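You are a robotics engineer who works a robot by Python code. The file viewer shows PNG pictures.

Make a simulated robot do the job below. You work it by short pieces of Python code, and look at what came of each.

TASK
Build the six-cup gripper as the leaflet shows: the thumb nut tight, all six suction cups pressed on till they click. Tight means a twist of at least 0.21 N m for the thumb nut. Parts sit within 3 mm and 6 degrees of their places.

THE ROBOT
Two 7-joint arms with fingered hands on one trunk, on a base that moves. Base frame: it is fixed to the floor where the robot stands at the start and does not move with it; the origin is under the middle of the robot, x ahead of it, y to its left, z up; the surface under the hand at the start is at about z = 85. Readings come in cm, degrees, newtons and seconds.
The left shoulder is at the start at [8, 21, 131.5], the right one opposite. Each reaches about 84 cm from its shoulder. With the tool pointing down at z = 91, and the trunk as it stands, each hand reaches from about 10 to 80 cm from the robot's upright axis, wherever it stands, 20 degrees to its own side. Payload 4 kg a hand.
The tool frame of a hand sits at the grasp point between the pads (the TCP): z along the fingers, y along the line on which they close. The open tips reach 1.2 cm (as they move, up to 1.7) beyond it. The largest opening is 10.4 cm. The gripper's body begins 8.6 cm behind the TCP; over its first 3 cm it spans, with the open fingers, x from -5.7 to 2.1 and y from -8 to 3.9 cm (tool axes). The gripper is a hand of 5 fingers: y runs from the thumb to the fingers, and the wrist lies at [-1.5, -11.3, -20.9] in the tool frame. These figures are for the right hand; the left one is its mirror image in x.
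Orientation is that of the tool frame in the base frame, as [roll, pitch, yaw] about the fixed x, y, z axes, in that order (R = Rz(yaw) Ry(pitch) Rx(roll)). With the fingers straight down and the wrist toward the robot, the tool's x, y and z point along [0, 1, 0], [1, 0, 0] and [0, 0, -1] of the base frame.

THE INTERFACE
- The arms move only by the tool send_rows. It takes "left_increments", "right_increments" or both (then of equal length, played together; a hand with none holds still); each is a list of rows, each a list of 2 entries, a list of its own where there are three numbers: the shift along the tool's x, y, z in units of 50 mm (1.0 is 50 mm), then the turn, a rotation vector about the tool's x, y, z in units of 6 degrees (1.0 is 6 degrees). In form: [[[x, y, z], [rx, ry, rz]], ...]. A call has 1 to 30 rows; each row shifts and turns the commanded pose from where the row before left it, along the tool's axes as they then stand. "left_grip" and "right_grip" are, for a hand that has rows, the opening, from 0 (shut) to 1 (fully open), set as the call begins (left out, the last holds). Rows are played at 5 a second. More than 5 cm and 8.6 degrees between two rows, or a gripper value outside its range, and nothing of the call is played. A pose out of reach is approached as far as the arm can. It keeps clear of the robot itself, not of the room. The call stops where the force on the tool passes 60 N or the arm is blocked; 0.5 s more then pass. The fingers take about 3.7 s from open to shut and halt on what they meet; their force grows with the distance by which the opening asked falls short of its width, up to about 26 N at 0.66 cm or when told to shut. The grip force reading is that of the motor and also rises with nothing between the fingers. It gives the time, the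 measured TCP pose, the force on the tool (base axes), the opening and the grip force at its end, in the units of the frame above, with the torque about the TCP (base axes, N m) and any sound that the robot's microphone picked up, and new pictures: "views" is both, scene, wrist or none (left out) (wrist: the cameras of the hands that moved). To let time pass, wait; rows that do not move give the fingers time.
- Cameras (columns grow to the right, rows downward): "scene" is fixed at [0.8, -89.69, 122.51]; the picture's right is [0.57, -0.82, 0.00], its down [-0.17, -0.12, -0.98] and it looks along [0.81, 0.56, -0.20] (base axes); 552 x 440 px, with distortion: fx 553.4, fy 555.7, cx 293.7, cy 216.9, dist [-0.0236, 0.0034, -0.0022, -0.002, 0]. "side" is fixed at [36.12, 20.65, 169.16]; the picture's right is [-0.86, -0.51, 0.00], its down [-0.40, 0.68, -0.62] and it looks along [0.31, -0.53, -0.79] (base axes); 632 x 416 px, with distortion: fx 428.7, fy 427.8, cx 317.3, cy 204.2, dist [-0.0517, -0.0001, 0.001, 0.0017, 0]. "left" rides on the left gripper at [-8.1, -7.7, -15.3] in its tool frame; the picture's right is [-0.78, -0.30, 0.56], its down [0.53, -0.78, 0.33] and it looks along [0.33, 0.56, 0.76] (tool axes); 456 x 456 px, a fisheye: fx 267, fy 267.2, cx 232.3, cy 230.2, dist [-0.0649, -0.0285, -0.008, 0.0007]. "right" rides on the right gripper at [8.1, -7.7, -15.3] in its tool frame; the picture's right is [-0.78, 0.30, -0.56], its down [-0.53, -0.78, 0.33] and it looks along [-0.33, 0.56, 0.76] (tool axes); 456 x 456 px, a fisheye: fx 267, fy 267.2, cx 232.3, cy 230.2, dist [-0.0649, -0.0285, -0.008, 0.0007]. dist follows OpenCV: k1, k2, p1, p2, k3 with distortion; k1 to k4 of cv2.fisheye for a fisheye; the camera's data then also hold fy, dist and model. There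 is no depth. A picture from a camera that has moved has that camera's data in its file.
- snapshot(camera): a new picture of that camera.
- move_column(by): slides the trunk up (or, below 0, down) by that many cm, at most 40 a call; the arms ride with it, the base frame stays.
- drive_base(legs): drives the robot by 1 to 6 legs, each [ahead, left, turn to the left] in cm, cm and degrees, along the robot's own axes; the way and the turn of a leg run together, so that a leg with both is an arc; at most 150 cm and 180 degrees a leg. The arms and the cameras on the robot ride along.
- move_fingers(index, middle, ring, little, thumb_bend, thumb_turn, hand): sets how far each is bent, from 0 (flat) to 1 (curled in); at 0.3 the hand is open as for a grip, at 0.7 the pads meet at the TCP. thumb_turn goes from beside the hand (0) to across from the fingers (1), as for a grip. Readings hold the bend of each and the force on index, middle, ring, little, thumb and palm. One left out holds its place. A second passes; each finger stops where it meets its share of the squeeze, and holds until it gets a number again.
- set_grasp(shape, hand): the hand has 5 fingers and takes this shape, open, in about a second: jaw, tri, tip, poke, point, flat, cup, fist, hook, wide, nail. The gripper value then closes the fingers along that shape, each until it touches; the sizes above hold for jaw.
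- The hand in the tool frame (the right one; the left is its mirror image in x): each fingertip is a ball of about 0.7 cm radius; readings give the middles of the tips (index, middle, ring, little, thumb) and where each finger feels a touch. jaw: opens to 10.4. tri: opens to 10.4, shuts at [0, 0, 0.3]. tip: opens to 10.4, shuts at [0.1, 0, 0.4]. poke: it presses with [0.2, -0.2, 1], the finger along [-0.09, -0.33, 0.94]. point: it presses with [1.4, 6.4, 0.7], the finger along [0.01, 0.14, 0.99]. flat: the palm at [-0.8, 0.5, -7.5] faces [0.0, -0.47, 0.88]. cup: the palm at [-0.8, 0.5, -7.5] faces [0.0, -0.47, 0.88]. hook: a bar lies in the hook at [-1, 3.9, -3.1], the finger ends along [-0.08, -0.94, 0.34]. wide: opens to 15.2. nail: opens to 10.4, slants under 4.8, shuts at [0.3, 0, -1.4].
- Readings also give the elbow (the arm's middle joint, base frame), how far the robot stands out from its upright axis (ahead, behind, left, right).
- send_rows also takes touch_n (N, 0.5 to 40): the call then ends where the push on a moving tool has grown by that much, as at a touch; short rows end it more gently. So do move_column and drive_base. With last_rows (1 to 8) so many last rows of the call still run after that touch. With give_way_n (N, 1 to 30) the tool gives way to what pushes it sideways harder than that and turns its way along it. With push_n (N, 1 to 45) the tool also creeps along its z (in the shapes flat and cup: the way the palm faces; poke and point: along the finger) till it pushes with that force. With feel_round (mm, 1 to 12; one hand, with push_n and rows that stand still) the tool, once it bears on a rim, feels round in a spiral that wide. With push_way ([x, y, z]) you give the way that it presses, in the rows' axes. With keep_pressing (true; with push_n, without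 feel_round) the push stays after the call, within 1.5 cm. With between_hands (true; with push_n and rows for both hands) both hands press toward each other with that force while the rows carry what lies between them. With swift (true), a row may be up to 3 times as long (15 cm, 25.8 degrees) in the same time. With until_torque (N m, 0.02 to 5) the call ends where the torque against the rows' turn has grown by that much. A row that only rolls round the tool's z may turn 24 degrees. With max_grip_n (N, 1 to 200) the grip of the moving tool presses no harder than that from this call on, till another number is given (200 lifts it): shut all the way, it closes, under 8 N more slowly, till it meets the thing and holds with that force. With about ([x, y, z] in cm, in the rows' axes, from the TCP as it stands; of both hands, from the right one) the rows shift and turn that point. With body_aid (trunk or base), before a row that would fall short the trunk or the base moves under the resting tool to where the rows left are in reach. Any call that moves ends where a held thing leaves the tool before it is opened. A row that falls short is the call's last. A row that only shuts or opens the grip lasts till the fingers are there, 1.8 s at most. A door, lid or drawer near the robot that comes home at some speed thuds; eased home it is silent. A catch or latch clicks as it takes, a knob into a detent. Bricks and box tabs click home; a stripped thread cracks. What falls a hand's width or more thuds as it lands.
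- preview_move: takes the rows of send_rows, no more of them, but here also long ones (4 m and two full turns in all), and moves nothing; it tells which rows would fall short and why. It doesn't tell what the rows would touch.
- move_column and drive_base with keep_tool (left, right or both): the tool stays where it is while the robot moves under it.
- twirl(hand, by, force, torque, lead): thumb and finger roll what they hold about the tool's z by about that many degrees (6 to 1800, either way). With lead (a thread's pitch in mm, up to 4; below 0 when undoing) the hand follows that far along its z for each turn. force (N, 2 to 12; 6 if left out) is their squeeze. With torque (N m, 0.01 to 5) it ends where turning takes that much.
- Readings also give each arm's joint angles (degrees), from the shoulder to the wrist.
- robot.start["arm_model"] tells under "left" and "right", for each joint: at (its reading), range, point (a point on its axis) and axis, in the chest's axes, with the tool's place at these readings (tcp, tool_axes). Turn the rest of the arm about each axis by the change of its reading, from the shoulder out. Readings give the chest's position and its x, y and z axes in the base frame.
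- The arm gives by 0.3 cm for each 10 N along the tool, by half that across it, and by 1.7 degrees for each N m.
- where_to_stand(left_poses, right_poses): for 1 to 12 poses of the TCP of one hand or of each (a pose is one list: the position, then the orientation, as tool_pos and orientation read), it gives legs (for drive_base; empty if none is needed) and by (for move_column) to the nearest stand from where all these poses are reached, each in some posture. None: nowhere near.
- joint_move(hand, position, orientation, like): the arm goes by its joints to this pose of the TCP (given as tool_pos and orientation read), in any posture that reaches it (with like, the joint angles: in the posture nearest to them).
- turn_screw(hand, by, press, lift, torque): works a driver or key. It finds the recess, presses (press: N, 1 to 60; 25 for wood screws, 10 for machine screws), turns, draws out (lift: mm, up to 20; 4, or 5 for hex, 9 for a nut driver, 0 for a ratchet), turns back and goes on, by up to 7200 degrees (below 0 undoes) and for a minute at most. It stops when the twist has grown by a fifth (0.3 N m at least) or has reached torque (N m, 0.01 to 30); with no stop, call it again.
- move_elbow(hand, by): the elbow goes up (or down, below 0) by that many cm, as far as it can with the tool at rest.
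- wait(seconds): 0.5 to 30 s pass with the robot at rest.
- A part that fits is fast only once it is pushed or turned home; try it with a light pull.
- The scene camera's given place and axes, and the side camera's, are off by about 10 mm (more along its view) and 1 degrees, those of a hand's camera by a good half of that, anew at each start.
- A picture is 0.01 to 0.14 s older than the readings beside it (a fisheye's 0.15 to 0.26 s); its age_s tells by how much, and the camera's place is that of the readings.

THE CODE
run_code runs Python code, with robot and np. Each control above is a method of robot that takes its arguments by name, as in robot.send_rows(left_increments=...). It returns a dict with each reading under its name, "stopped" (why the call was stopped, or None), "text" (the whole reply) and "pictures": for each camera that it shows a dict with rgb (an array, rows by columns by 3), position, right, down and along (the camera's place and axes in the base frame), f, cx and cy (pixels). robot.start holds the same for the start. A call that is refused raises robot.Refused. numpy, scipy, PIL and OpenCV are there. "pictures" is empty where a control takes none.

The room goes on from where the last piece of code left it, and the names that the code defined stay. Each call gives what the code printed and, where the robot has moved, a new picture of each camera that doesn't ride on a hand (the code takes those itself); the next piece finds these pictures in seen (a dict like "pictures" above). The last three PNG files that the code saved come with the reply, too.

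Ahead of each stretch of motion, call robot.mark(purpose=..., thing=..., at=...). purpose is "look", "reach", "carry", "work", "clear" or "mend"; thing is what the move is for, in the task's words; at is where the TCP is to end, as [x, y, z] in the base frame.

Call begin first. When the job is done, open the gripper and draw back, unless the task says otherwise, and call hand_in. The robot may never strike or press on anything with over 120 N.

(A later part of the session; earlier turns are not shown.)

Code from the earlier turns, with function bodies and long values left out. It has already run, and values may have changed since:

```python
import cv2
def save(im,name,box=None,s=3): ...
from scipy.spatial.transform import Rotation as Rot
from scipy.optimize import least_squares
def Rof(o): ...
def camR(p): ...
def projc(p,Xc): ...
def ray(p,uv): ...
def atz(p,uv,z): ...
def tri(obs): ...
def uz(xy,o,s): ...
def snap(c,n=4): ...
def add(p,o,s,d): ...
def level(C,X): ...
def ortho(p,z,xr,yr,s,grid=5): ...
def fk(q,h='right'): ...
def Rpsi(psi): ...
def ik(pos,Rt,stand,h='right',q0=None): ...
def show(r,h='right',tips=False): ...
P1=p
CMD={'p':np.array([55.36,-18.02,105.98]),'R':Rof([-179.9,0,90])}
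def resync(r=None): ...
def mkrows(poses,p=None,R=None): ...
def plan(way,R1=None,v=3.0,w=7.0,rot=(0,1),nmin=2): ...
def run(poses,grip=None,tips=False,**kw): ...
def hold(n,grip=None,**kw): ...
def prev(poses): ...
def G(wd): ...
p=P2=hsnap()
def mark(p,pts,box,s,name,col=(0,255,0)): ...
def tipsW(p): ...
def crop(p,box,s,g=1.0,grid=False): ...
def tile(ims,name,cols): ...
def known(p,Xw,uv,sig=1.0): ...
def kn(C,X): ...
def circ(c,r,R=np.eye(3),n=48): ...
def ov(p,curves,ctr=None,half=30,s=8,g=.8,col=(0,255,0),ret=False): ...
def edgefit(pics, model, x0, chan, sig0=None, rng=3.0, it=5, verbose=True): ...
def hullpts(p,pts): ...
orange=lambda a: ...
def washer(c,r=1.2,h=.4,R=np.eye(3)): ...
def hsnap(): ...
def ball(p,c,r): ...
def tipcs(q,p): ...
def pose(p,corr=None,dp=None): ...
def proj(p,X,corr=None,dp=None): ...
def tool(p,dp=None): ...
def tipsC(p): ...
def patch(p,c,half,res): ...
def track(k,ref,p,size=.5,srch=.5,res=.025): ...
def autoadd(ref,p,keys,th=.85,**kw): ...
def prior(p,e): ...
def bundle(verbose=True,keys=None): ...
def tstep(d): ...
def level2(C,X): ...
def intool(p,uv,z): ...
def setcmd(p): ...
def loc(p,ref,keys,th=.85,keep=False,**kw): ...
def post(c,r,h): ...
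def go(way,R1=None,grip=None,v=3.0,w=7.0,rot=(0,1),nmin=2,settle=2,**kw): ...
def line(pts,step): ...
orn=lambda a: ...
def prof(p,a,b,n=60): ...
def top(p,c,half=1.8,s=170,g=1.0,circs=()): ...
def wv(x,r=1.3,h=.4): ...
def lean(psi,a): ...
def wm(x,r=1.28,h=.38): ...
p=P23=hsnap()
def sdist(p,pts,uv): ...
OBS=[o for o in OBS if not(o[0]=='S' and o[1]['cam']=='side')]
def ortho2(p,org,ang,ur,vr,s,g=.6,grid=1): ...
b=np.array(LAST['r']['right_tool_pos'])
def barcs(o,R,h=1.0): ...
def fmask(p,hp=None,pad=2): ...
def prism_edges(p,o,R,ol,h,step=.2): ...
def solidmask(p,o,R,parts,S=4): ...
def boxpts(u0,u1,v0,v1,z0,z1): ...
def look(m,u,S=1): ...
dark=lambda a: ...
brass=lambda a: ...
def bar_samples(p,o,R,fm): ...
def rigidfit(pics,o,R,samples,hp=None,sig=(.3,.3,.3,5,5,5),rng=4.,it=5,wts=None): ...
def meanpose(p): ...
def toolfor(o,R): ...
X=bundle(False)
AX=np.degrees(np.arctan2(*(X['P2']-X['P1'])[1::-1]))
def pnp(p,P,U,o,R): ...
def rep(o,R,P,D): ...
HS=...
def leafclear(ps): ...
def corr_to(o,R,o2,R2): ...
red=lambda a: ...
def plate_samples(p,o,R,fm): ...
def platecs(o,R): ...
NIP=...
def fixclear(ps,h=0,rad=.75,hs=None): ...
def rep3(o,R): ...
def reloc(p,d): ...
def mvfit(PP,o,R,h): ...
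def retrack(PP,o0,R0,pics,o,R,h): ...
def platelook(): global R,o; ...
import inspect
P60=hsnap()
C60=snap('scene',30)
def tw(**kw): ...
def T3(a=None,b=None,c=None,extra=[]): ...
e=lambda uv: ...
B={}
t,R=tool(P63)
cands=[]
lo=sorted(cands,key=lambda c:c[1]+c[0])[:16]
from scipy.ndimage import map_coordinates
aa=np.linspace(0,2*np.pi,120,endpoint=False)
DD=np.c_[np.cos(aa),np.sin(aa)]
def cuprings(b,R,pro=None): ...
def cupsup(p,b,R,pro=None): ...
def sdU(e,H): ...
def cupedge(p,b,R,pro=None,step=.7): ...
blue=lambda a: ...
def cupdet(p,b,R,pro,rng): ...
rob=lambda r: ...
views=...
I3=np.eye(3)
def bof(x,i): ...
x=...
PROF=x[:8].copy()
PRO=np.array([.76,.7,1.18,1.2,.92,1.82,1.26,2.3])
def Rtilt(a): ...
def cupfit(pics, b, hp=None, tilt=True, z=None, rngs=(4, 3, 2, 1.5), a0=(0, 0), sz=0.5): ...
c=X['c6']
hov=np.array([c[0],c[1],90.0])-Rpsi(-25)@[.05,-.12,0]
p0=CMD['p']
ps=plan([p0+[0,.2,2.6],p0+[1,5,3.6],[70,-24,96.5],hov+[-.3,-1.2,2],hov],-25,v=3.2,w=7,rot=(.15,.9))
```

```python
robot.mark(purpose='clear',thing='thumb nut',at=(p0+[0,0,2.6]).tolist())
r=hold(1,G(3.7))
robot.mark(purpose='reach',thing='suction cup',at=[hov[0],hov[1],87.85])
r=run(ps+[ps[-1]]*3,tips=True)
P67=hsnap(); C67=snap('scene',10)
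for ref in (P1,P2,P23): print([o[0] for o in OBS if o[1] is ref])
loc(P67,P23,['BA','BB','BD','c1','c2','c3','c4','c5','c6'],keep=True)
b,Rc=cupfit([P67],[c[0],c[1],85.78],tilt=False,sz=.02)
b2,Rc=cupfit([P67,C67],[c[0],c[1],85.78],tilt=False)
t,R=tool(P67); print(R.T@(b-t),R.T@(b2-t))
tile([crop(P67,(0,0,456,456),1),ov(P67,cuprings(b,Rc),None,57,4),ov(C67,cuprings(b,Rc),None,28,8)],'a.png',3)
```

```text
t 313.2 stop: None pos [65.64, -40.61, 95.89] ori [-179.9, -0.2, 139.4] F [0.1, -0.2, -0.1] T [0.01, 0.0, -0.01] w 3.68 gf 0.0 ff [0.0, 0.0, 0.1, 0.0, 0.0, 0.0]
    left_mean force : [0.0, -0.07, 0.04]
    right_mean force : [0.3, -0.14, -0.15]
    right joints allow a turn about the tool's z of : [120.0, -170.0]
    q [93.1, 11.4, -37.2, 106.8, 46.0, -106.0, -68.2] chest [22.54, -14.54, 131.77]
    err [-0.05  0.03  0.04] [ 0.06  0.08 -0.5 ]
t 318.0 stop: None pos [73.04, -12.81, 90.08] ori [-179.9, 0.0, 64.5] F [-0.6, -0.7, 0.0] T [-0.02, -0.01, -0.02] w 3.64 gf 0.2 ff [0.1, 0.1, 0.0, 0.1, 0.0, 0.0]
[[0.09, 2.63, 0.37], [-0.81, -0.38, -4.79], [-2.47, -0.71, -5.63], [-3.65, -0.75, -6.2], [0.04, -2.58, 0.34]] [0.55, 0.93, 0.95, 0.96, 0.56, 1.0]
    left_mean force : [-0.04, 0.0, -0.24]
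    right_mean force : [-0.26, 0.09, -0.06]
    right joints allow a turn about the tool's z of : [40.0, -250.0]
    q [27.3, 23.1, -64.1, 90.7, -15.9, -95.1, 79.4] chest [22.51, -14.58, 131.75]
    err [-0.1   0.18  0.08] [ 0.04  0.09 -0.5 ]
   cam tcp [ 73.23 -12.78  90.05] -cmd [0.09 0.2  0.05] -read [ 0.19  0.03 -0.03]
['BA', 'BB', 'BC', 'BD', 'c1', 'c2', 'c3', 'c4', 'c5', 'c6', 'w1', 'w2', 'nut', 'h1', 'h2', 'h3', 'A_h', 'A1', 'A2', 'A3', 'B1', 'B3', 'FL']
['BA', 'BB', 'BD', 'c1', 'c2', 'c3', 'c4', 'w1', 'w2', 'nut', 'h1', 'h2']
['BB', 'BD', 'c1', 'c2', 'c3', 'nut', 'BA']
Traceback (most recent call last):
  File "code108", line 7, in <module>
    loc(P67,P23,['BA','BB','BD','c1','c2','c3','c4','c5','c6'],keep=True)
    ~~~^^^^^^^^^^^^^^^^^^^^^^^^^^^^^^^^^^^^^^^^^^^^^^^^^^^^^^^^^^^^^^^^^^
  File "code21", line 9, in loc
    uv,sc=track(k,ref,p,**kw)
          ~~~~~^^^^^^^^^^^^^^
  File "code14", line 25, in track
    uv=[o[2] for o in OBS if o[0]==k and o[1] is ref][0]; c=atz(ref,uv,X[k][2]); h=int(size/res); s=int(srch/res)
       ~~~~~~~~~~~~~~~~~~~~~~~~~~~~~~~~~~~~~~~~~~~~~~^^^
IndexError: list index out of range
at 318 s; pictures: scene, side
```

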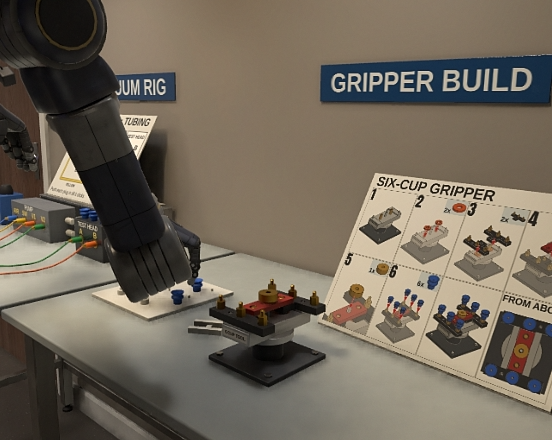

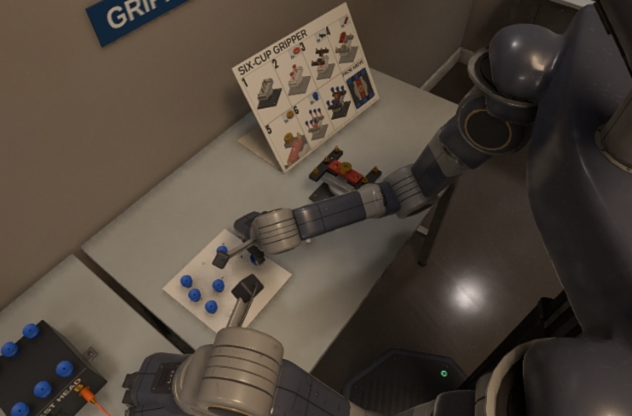

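```python
print(r['right_elbow'])
loc(P67,P1,['BB','BC','c4','c5','c6'],size=.7,keep=True)
b,Rc=cupfit([P67],[c[0],c[1],85.78],tilt=False,sz=.02)
b2,Rc=cupfit([P67,C67],[c[0],c[1],85.78],tilt=False)
t,R=tool(P67); print(R.T@(b-t),R.T@(b2-t))
tile([crop(P67,(0,0,456,456),1),ov(P67,cuprings(b,Rc),None,57,4),ov(C67,cuprings(b,Rc),None,28,8)],'a.png',3)
C67=snap('scene',30); tile([crop(C67,(205,270,330,345),10,.7)],'b.png',1)
```

```text
[47.15, -34.72, 103.93]
   loc {'BB': 0.2, 'BC': 0.2} tcp [ 73.32 -12.88  89.91] -cmd [ 0.19  0.11 -0.09] -read [ 0.28 -0.07 -0.17] rot [-0.   -0.1  -0.19]
   cup bottom [ 73.11 -12.96  85.75] tilt [-0. -0.] res 0.18 n [157]
   cup bottom [ 73.1  -12.96  85.75] tilt [-0. -0.] res 0.2 n [157, 63]
[-0.17 -0.16  4.16] [-0.17 -0.16  4.16]
at 318 s; pictures: a.png, b.png
```

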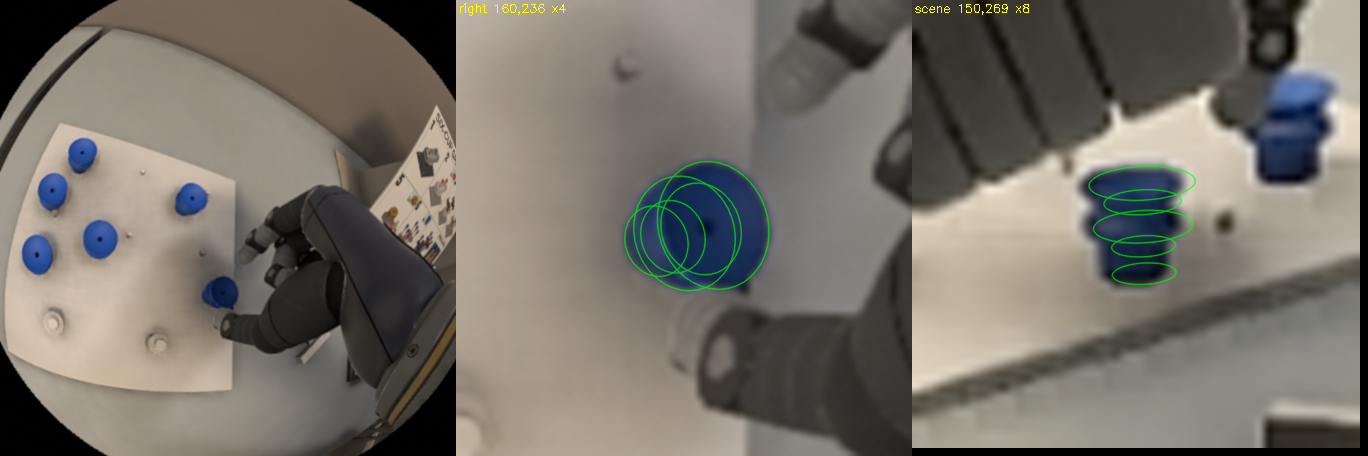

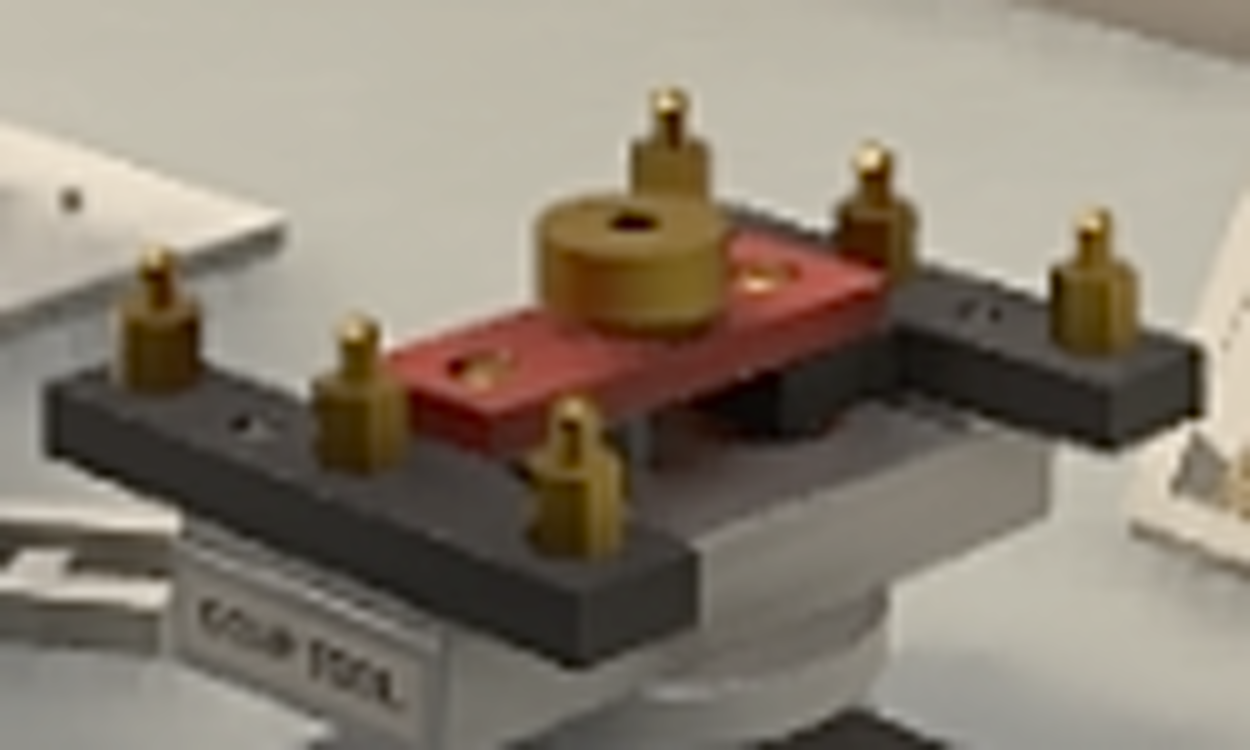

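```python
def findhole(p,x,w=5):
    u=proj(p,x)[0]; g=p['rgb'][...,2].astype(np.float32); s=8
    if not(12<u[0]<444 and 12<u[1]<444): return None
    i=np.round(u).astype(int); a=np.log(g+8); d=cv2.GaussianBlur(a,(0,0),1.0)-cv2.GaussianBlur(a,(0,0),2.5)
    q=cv2.resize(d[i[1]-w:i[1]+w+1,i[0]-w:i[0]+w+1],None,fx=s,fy=s,interpolation=cv2.INTER_CUBIC); j=np.unravel_index(q.argmin(),q.shape)
    m=np.clip(-(q-q.min()*.5),0,None); yy,xx=np.mgrid[:q.shape[0],:q.shape[1]]; m=m*(np.hypot(yy-j[0],xx-j[1])<3*s)
    return uz(((m*xx).sum()/m.sum(),(m*yy).sum()/m.sum()),i-w,s)
d={k:findhole(P67,X[k]) for k in ['c1','c2','c3','c4','c5','c6']}
for k in d: print(k,d[k]-proj(P67,X[k])[0],atz(P67,d[k],87.87)-X[k])
OBS[:]=[o for o in OBS if o[1] is not P67]
for k in ['BA','BB','BC','BD']:
    uv,sc=track(k,P1,P67,size=.7); print(k,sc,uv-proj(P67,X[k])[0])
    if sc>.85: d[k]=uv
reloc(P67,d)
b,Rc=cupfit([P67],[c[0],c[1],85.78],tilt=False,sz=.02)
t,R=tool(P67); print(R.T@(b-t),R.T@(atz(P67,d['c6'],87.87)-t))
tile([ov(P67,cuprings(b,Rc)+tipcs(P67,P67) if 0 else cuprings(b,Rc),None,57,6,.6)],'a.png',1)
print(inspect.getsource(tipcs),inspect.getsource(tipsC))
```

```text
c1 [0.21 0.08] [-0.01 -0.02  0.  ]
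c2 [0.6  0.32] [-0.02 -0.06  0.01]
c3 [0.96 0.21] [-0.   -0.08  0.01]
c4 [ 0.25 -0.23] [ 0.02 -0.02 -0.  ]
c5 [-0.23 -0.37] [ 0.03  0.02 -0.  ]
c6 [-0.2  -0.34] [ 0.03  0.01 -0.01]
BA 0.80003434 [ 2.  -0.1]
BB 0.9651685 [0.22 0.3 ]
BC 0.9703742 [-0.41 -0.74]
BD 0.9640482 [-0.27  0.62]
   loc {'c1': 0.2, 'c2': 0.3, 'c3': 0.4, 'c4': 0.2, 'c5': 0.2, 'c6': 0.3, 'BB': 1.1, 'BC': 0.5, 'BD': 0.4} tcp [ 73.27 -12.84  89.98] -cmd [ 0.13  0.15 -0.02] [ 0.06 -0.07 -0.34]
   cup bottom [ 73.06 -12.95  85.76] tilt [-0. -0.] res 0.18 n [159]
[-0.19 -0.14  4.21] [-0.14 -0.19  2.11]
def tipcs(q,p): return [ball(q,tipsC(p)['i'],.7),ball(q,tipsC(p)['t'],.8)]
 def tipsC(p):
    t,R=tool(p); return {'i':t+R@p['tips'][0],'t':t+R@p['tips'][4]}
at 318 s; pictures: a.png
```

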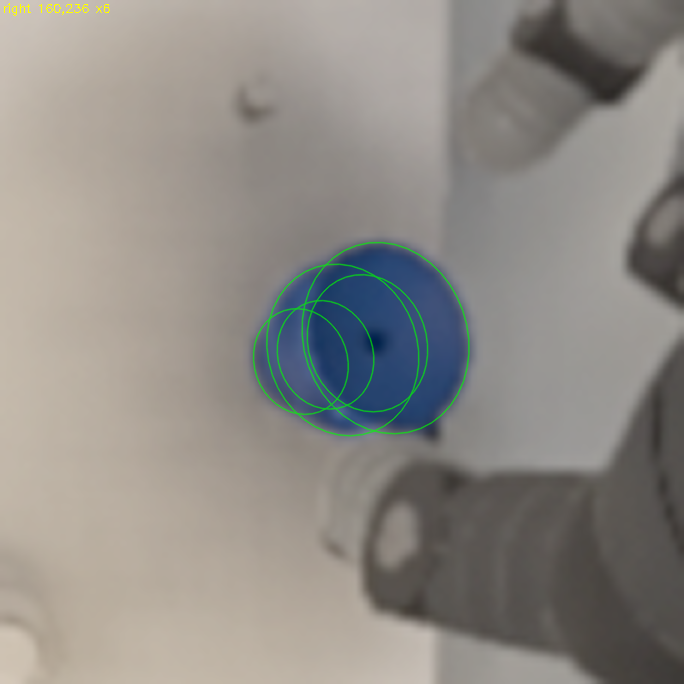

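```python
setcmd(P67)
cc=(b+atz(P67,d['c6'],87.87))/2
GT=np.array([.07,-.16,0]); ZG=87.83
g=np.array([cc[0],cc[1],ZG])-CMD['R']@GT
r=go([g+[0,0,1.2],g],v=.8,settle=2)
P68=hsnap()
def locboard(p,keys):
    p['dp']=np.r_[(p['tcp']+p['tcpc']+p['cmd'])/3-p['tcpc'],0,0,0]
    d={k:findhole(p,X[k],6) for k in keys}; d={k:v for k,v in d.items() if v is not None}
    for k in ['BB','BC','BD']:
        try:
            uv,sc=track(k,P67,p,size=.7)
            if sc>.9: d[k]=uv
        except Exception: pass
    reloc(p,d); return d
d=locboard(P68,['c1','c2','c3','c4','c5','c6']); t,R=tool(P68); print(R.T@(atz(P68,d['c6'],87.87)-t))
```

```text
t 319.3 stop: None pos [72.92, -13.19, 88.01] ori [-179.9, 0.0, 64.5] F [0.2, 0.5, 0.4] T [-0.04, -0.01, 0.01] w 3.64 gf 0.0 ff [0.0, 0.0, 0.0, 0.0, 0.1, 0.0]
    left_mean force : [0.26, -0.09, 0.08]
    right_mean force : [0.15, 0.2, -0.11]
    right joints allow a turn about the tool's z of : [50.0, -250.0]
    q [28.8, 20.8, -64.8, 88.4, -17.8, -91.2, 79.9] chest [22.51, -14.58, 131.75]
    err [-0.24 -0.14  0.18] [ 0.04  0.09 -0.5 ]
   cam tcp [ 73.16 -13.14  87.86] -cmd [-0.   -0.09  0.03] -read [ 0.24  0.05 -0.15]
   loc {'c1': 0.2, 'c2': 0.3, 'c3': 0.3, 'c4': 0.1, 'c5': 0.2, 'c6': 0.1, 'BB': 1.4, 'BC': 0.2, 'BD': 0.6} tcp [ 73.17 -13.24  87.84] -cmd [ 0.01 -0.19  0.01] [ 0.08 -0.05 -0.4 ]
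[ 0.26 -0.26 -0.03]
at 319 s; pictures: scene, side
```

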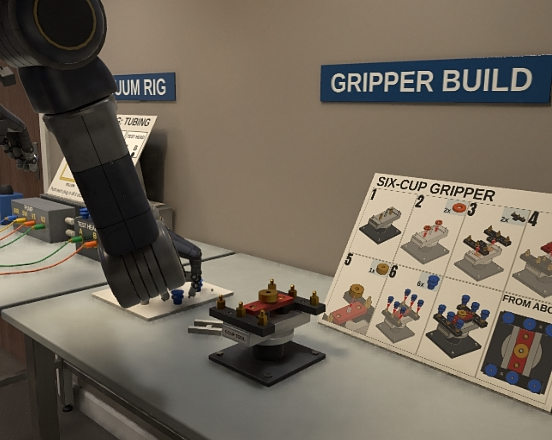

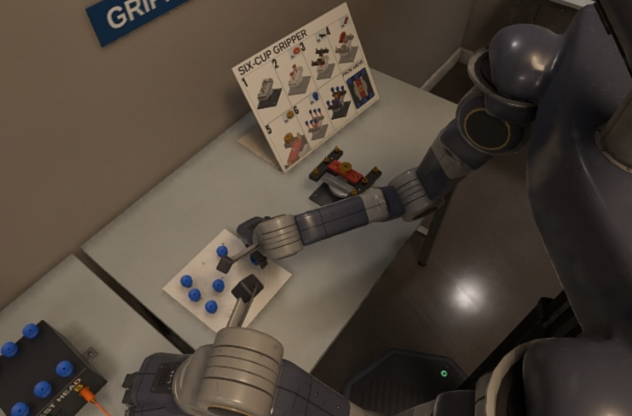

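```python
q=tstep([.14,-.08,0])
r=run([(q,CMD['R'])]*8,0,max_grip_n=7,tips=True)
P69=hsnap(); C69=snap('scene',10)
d=locboard(P69,['c1','c2','c3','c4','c5']); t,R=tool(P69); h=findhole(P69,X['c6'],7); print(R.T@(atz(P69,h,87.87)-t),atz(P69,h,87.87)-X['c6'])
b,Rc=cupfit([P69],[c[0],c[1],85.78],sz=.02)
tile([ov(P69,cuprings(b,Rc),None,50,6,.6),ov(P69,[b[None]],b+[0,0,1],50,6,.6),ov(C69,[b[None]],b+[0,0,1],25,12,.6)],'a.png',3)
```

```text
t 321.2 stop: None pos [73.0, -12.92, 87.97] ori [-179.9, 0.0, 64.5] F [-0.4, -0.4, 0.4] T [-0.01, 0.03, -0.01] w 1.97 gf 6.6 ff [6.7, 0.0, 0.1, 0.1, 6.7, 0.0]
[[0.15, 1.63, 0.4], [-0.77, -0.4, -5.59], [-2.3, -0.73, -6.3], [-3.59, -0.71, -6.9], [-0.02, -1.76, 0.26]] [0.63, 0.99, 1.0, 1.0, 0.63, 1.0]
    left_mean force : [0.22, 0.02, -0.03]
    right_mean force : [-0.08, -0.02, 0.03]
    right_touch : [[0.15, 1.23, 0.49], None, None, None, [0.03, -1.21, 0.24]]
    right joints allow a turn about the tool's z of : [50.0, -250.0]
    q [28.5, 20.8, -64.8, 88.4, -17.8, -91.4, 80.0] chest [22.51, -14.58, 131.75]
    err [-0.15 -0.03  0.14] [ 0.04  0.09 -0.5 ]
   cam tcp [ 73.   -13.03  87.85] -cmd [-0.15 -0.14  0.02] -read [-0.   -0.11 -0.12]
   loc {'c1': 0.2, 'c2': 0.3, 'c3': 0.2, 'c4': 0.2, 'c5': 0.1, 'BB': 1.3, 'BC': 0.3, 'BD': 0.4} tcp [ 73.09 -13.1   87.87] -cmd [-0.05 -0.21  0.04] [ 0.07 -0.08 -0.39]
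[ 0.18  0.05 -0.  ] [ 0.16 -0.06 -0.01]
   cup bottom [ 73.1  -13.01  85.82] tilt [0.4  3.93] res 0.16 n [119]
at 321 s; pictures: scene, side, a.png
```

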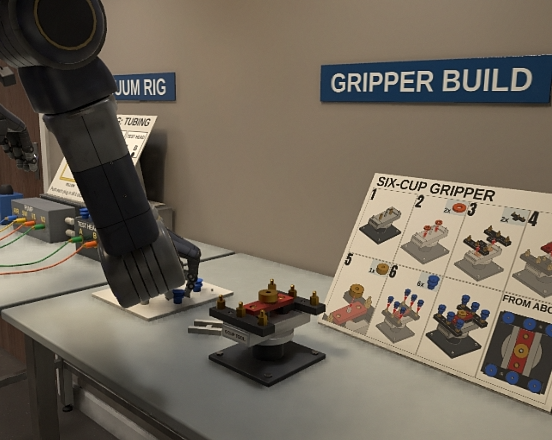

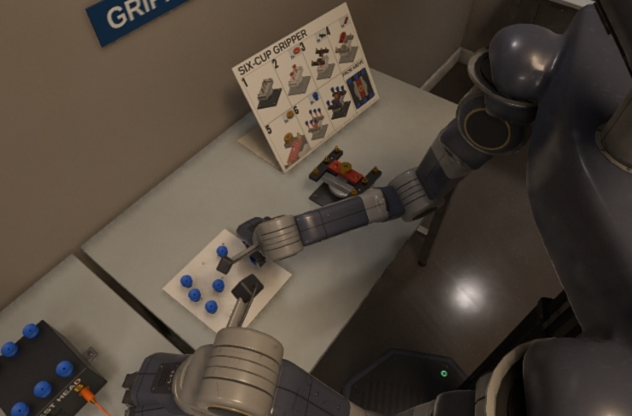

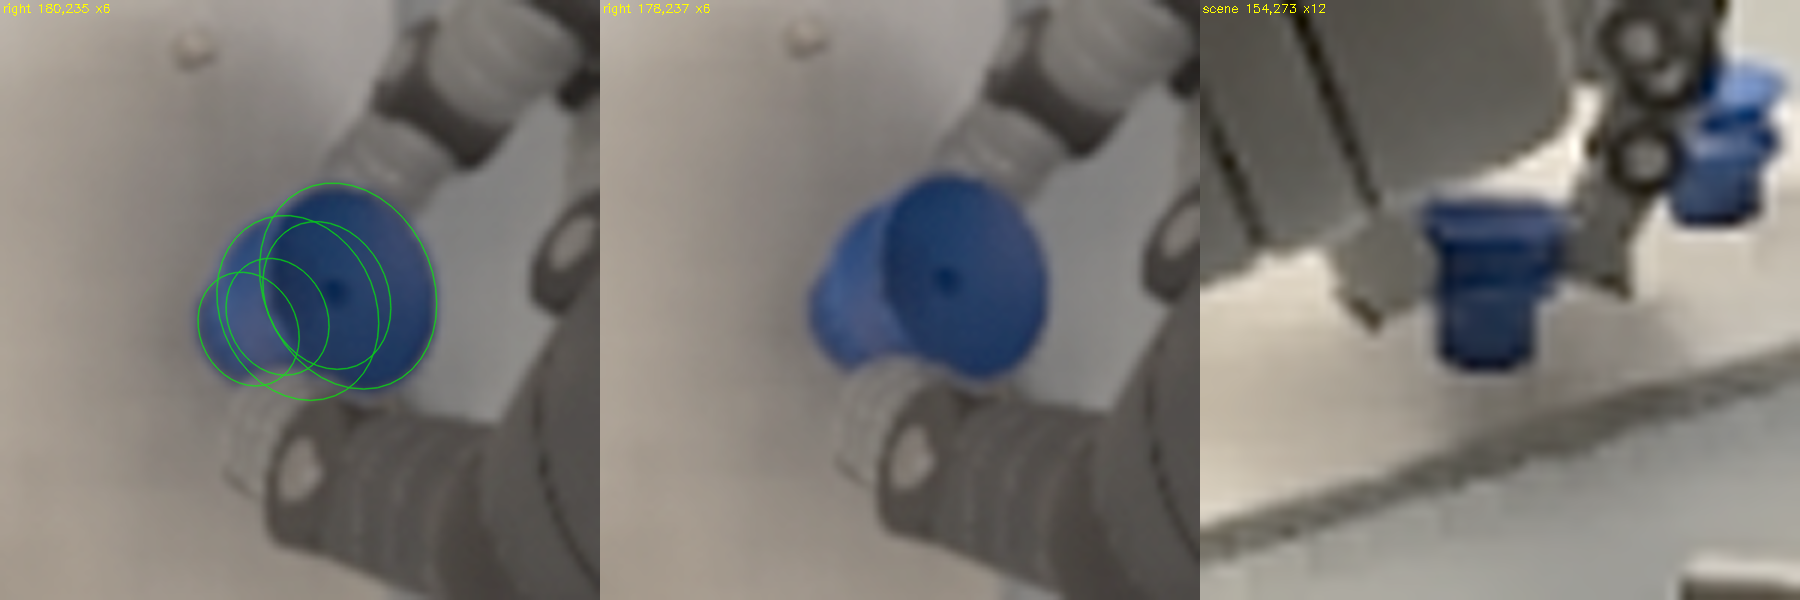

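```python
setcmd(P69)
BT=R.T@(b-t); print(BT)
NIP={k:np.array([B[k][0],B[k][1],95.76]) for k in B}
p0=CMD['p'].copy(); R1=Rpsi(-35); hv=NIP['FR']+[0,0,.6]-R1@BT
robot.mark(purpose='carry',thing='suction cup',at=(hv-[0,0,1.6]).tolist())
ps=plan([p0+[0,0,1.5],p0+[0,-.6,4],[72.2,-26,98.5],[71.2,-38,99.9],hv+[0,1,.9],hv],R1,v=3.0,rot=(.2,.85))
ps=[(p0+[0,0,.25],CMD['R'])]+ps
print(len(ps),leafclear(ps),np.round([q for q,_ in ps[:4]],2))
r=run(ps+[ps[-1]]*3,tips=True)
P70=hsnap(); C70=snap('scene',12)
tile([crop(P70,(0,0,456,456),2,.7),ov(C70,[NIP['FR'][None]],NIP['FR']+[0,0,1],38,12,.7)],'a.png',2)
```

```text
[ 0.08 -0.03  2.05]
21 [22.1 22.2 22.5 22.8 22.7 22.3 21.6 20.6 19.1 17.4 16.  14.8 14.  13.6 13.5 13.3 13.1 12.8 12.6 12.2 11.9] [[ 73.09 -13.1   88.12]
 [ 73.09 -13.1   88.48]
 [ 73.09 -13.1   89.49]
 [ 73.09 -13.36  90.95]]
t 326.1 stop: None pos [70.27, -45.66, 98.41] ori [-179.7, 0.0, 54.6] F [0.3, 0.6, -0.5] T [0.01, 0.0, 0.03] w 1.9 gf 6.9 ff [6.0, 0.0, 0.0, 0.0, 6.1, 0.1]
[[0.05, 1.75, 0.37], [-0.84, -0.26, -5.88], [-2.49, -0.37, -6.61], [-3.7, -0.56, -7.0], [0.08, -1.73, 0.28]] [0.62, 1.0, 1.0, 1.0, 0.63, 1.0]
    left_mean force : [0.2, -0.28, 0.17]
    right_mean force : [0.0, 0.06, -0.2]
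    right_touch : [[0.11, 1.2, 0.37], None, None, None, [0.12, -1.11, 0.3]]
    right joints allow a turn about the tool's z of : [50.0, -230.0]
    q [88.1, 7.2, -50.1, 117.5, -5.6, -87.0, 17.4] chest [22.51, -14.51, 131.86]
    err [-0.36  0.08 -0.  ] [ 0.17  0.25 -0.4 ]
   cam tcp [ 70.34 -45.79  98.33] -cmd [-0.29 -0.05 -0.08] -read [ 0.07 -0.13 -0.08]
at 326 s; pictures: scene, side, a.png
```

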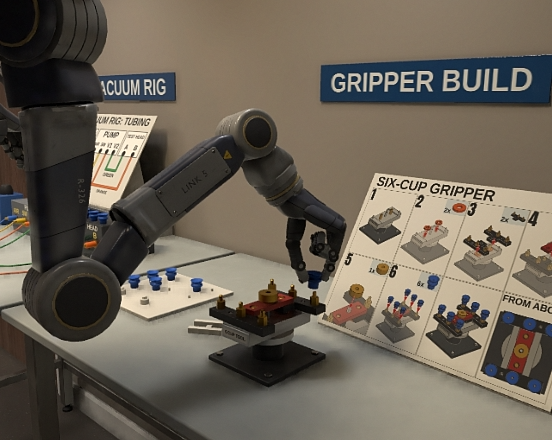

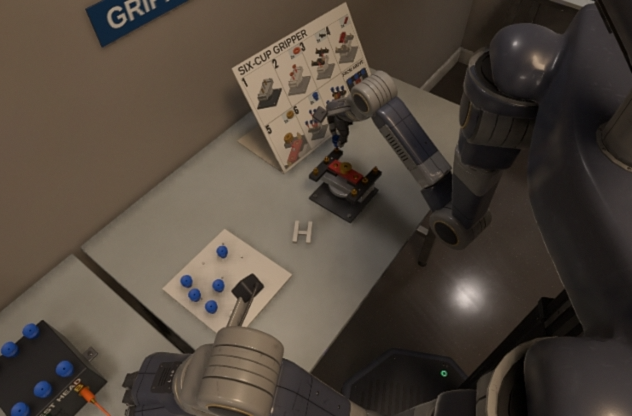

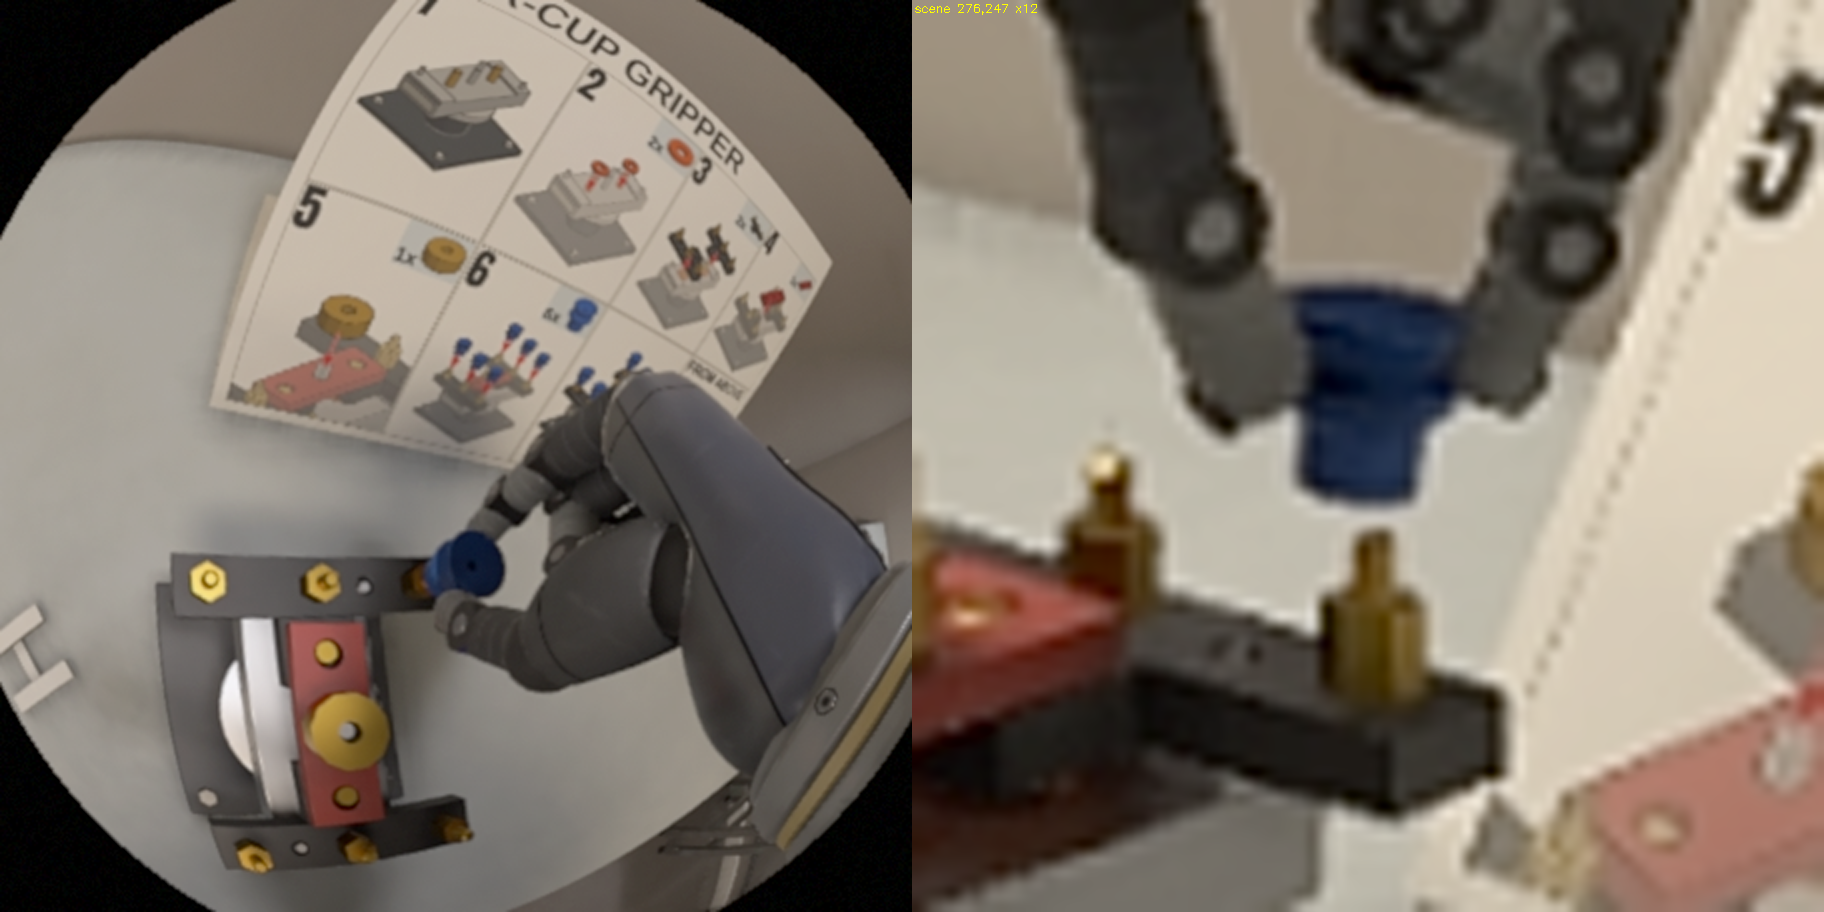

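```python
P70['rgb']=snap('right',16)['rgb']
loc(P70,P60,['D1','P2','D2','bNL'],th=.8,keep=True)
t,R=tool(P70)
b,Rc=cupfit([P70,C70],t+R@BT)
def hexa(c,yaw,z): 
    a=np.radians(yaw+np.arange(7)*60); return np.c_[c[0]+.75*np.cos(a),c[1]+.75*np.sin(a),z+0*a]
def nipcs(k): return [circ(NIP[k],.27),hexa(NIP[k],AX,94.8),hexa(NIP[k],AX,93.72)]
cs=cuprings(b,Rc)[::2]+sum([nipcs(k) for k in NIP],[])
tile([ov(P70,cs,NIP['FM']+[-2,-.5,0],95,7,.7)],'a.png',1)
tile([ov(C70,cs,NIP['FR']+[0,0,.5],25,16,.7),ov(C70,cs,NIP['FM']+[-4,0,-1],60,7,.7)],'b.png',2)
print(b-NIP['FR'],R.T@(b-t))
```

```text
loc {'D1': 0.1, 'P2': 0.2, 'D2': 0.1, 'bNL': 0.3} tcp [ 70.43 -45.67  98.29] -cmd [-0.2   0.07 -0.12] -read [ 0.16 -0.01 -0.12] rot [-0.04 -0.02  0.01]
   cup bottom [ 70.52 -45.46  96.37] tilt [0.5 1.5] res 0.17 n [115, 56]
[-0.13  0.2   0.61] [ 0.23 -0.04  1.92]
at 326 s; pictures: a.png, b.png
```

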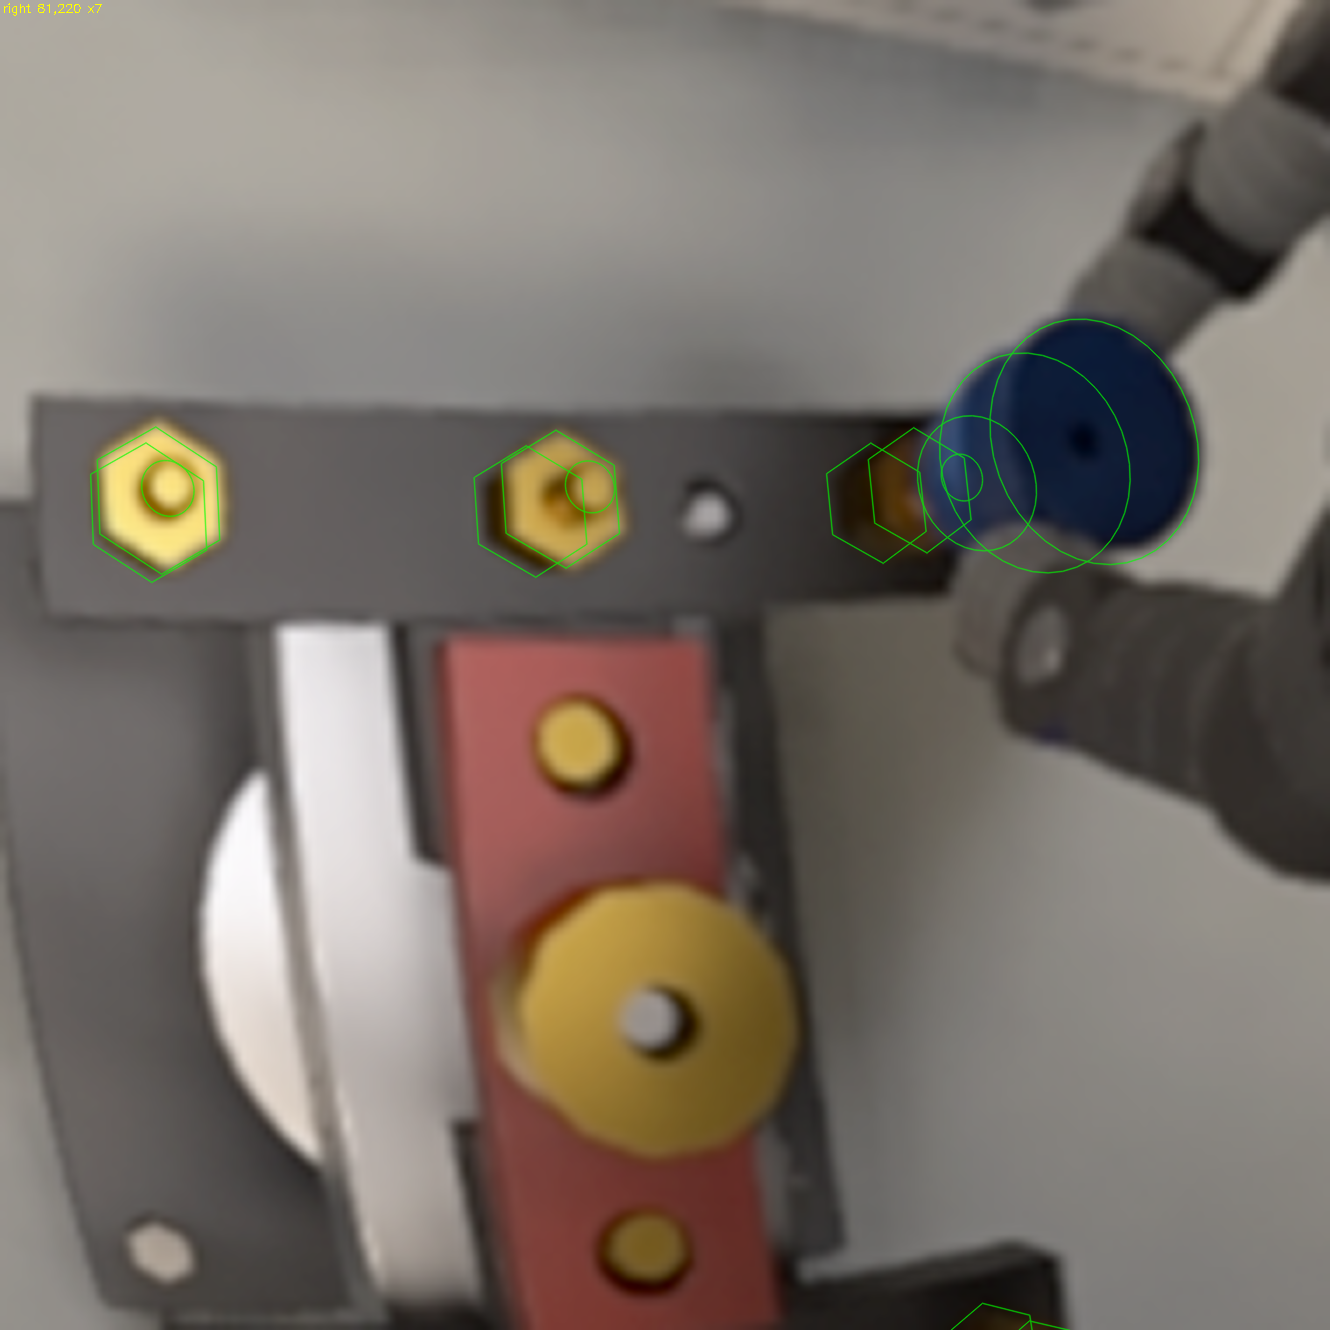

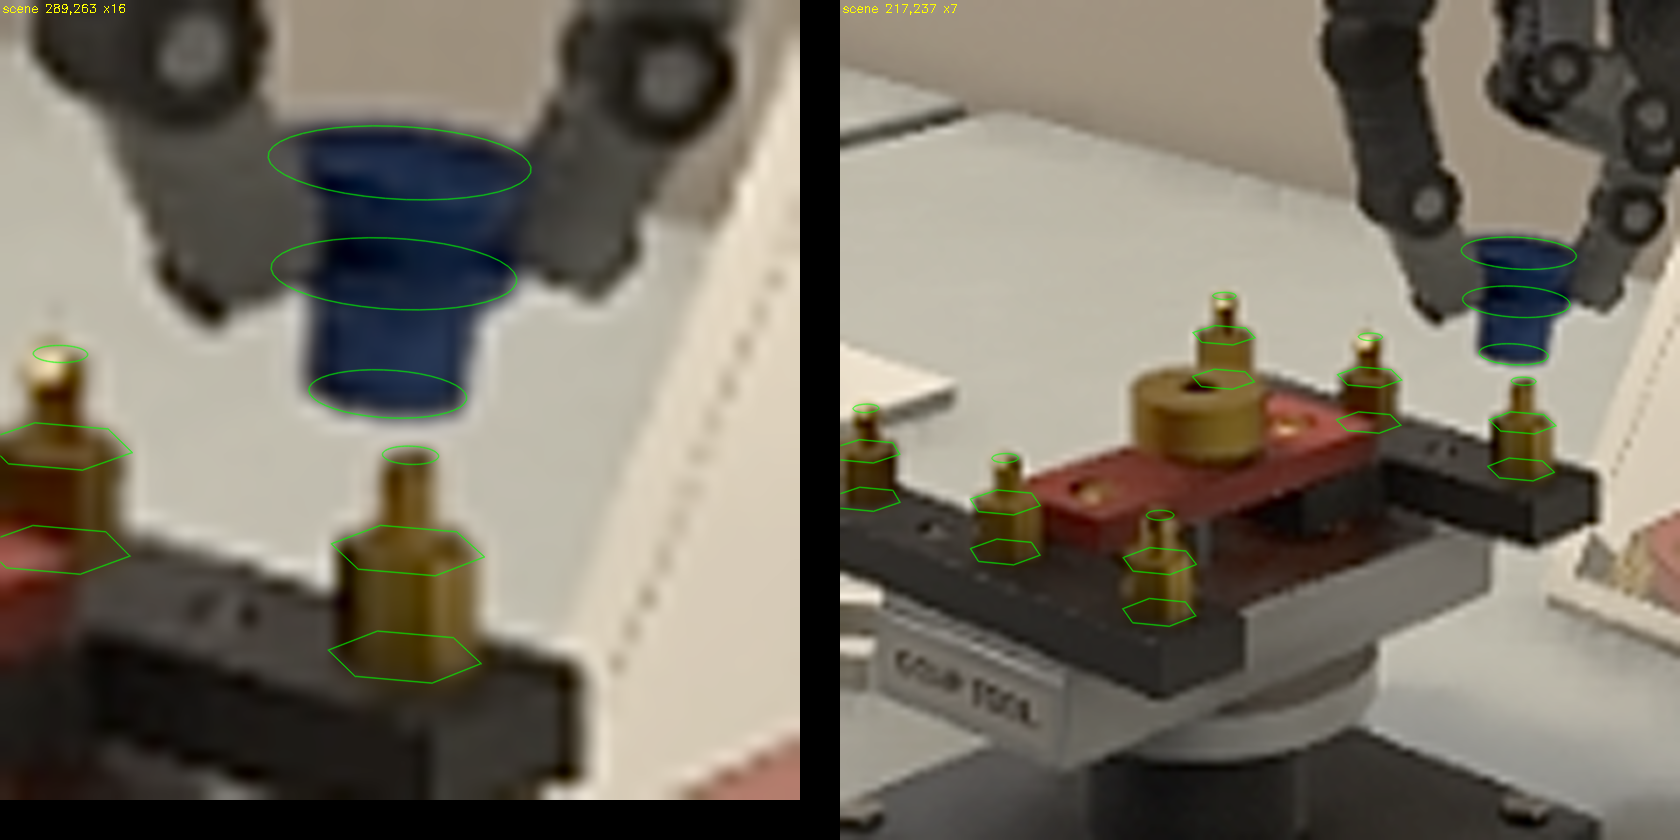

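```python
def meas(k,keys=('D1','P2','D2','bNL'),ref=None,name='a.png'):
    global BT
    p=hsnap(); p['rgb']=snap('right',8)['rgb']; c=snap('scene',12)
    loc(p,ref or P60,list(keys),th=.8); t,R=tool(p)
    b,Rc=cupfit([p,c],t+R@BT); BT=R.T@(b-t)
    cs=cuprings(b,Rc)[::2]+sum([nipcs(j) for j in NIP],[])
    tile([ov(p,cs,NIP[k]+[0,0,.5],50,6,.6),ov(c,cs,NIP[k]+[0,0,.5],25,12,.7)],name,2)
    print('   off',b-NIP[k],'BT',BT); return p,c,b-NIP[k],Rc
BT=R.T@(b-t); off=b-NIP['FR']
r=go([CMD['p']-off+[0,0,.2]],v=.3,settle=3,touch_n=3)
P71,C71,off,Rc=meas('FR')
```

```text
t 327.3 stop: None pos [70.48, -45.85, 98.06] ori [-179.7, 0.0, 54.6] F [0.5, 0.4, -0.6] T [-0.03, -0.02, 0.04] w 1.96 gf 6.6 ff [6.6, 0.1, 0.1, 0.1, 6.8, 0.1]
    left_mean force : [0.33, 0.31, -0.03]
    right_mean force : [0.14, -0.11, -0.13]
    right_touch : [[0.0, 1.16, 0.39], None, None, None, [0.05, -1.11, 0.3]]
    right joints allow a turn about the tool's z of : [50.0, -230.0]
    q [88.2, 7.0, -49.9, 116.6, -5.7, -86.0, 17.3] chest [22.52, -14.51, 131.86]
    err [-0.28  0.09  0.06] [ 0.17  0.25 -0.4 ]
   cam tcp [ 70.55 -45.92  97.87] -cmd [-0.22  0.02 -0.13] -read [ 0.07 -0.07 -0.19]
   loc {'D1': 0.3, 'P2': 0.3, 'D2': 0.3, 'bNL': 0.4} tcp [ 70.62 -45.84  97.87] -cmd [-0.14  0.1  -0.13] -read [ 0.14  0.01 -0.19] rot [-0.02 -0.01  0.03]
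   cup bottom [ 70.72 -45.59  95.97] tilt [1.67 1.85] res 0.18 n [122, 57]
   off [0.07 0.07 0.21] BT [ 0.26 -0.06  1.9 ]
at 327 s; pictures: scene, side, a.png
```

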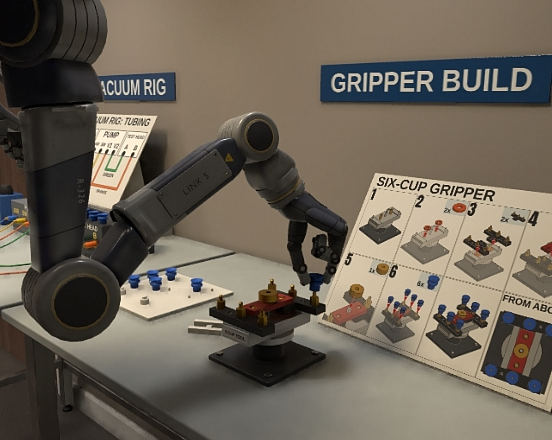

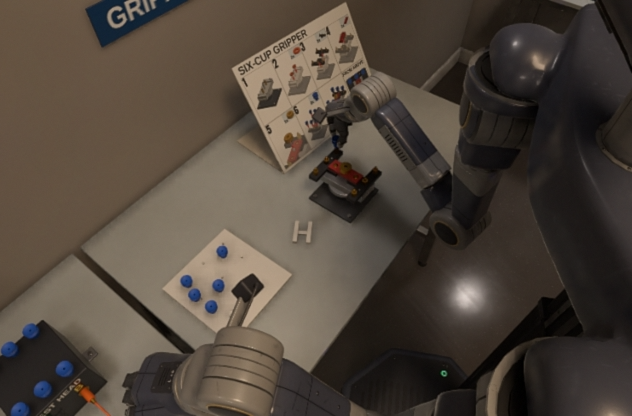

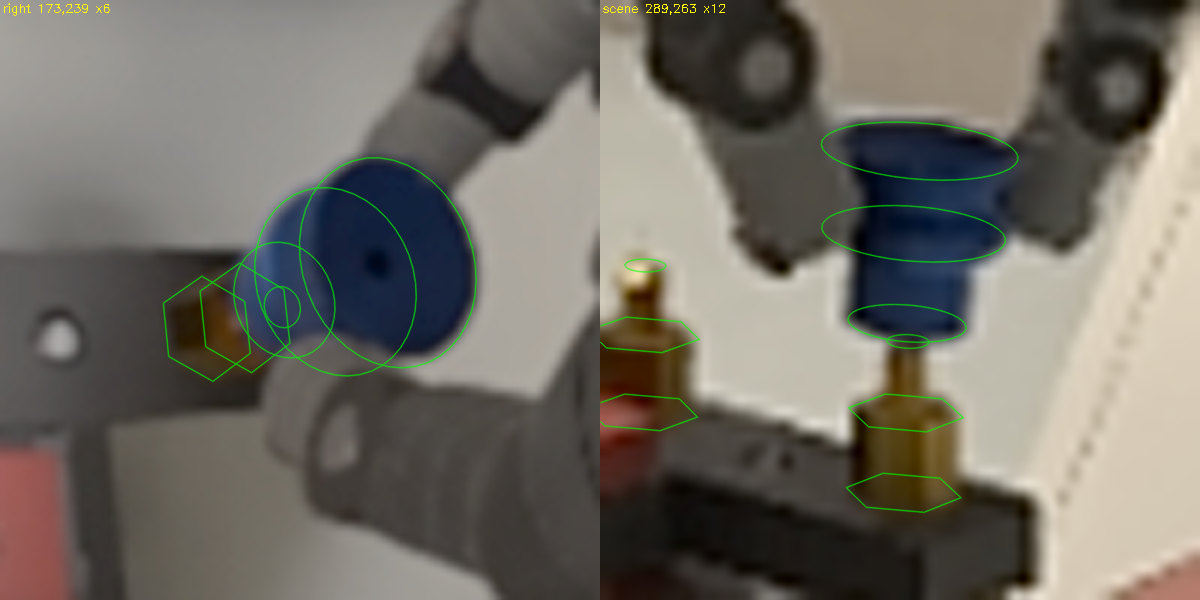

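```python
p0=CMD['p']+[-.05,-.04,0]
r=run([(p0+[0,0,-.1*i],CMD['R']) for i in range(0,13)],touch_n=2.5,tips=True)
P72,C72,off,Rc=meas('FR')
```

```text
t 330.3 stop: stopped in row 13 (right hand): the force on the tool changed by as much as was asked; the commanded pose now lies on the row's line, as far along as the tool got pos [70.54, -45.82, 96.99] ori [-179.8, 0.0, 54.6] F [0.8, -0.3, 2.5] T [-0.01, -0.03, 0.02] w 2.04 gf 6.8 ff [7.0, 0.1, 0.1, 0.0, 6.4, 0.0]
[[0.13, 1.52, 0.4], [-0.84, -0.26, -5.88], [-2.49, -0.37, -6.61], [-3.7, -0.56, -7.0], [-0.05, -1.75, 0.32]] [0.63, 1.0, 1.0, 1.0, 0.63, 1.0]
    right_touch : [[0.1, 1.11, 0.39], None, None, None, [0.02, -1.17, 0.35]]
    right joints allow a turn about the tool's z of : [50.0, -230.0]
    stopped in row 13 (right hand) : the force on the tool changed by as much as was asked; the commanded pose now lies on the row's line, as far along as the tool got
    q [88.7, 4.8, -49.5, 115.7, -6.6, -83.5, 16.0] chest [22.5, -14.5, 131.86]
    err [-0.17  0.16  0.19] [ 0.12  0.16 -0.4 ]
   cam tcp [ 70.49 -45.96  96.91] -cmd [-0.05 -0.14 -0.08] -read [-0.05 -0.14 -0.08]
   loc {'D1': 0.3, 'P2': 0.2, 'D2': 0.2, 'bNL': 0.3} tcp [ 70.54 -45.88  96.92] -cmd [-0.   -0.06 -0.07] -read [-0.   -0.06 -0.07] rot [-0.01  0.    0.08]
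   cup bottom [ 70.56 -45.71  95.04] tilt [-1.69  2.97] res 0.19 n [120, 47]
   off [-0.09 -0.05 -0.72] BT [ 0.15 -0.08  1.88]
at 330 s; pictures: scene, side, a.png
```

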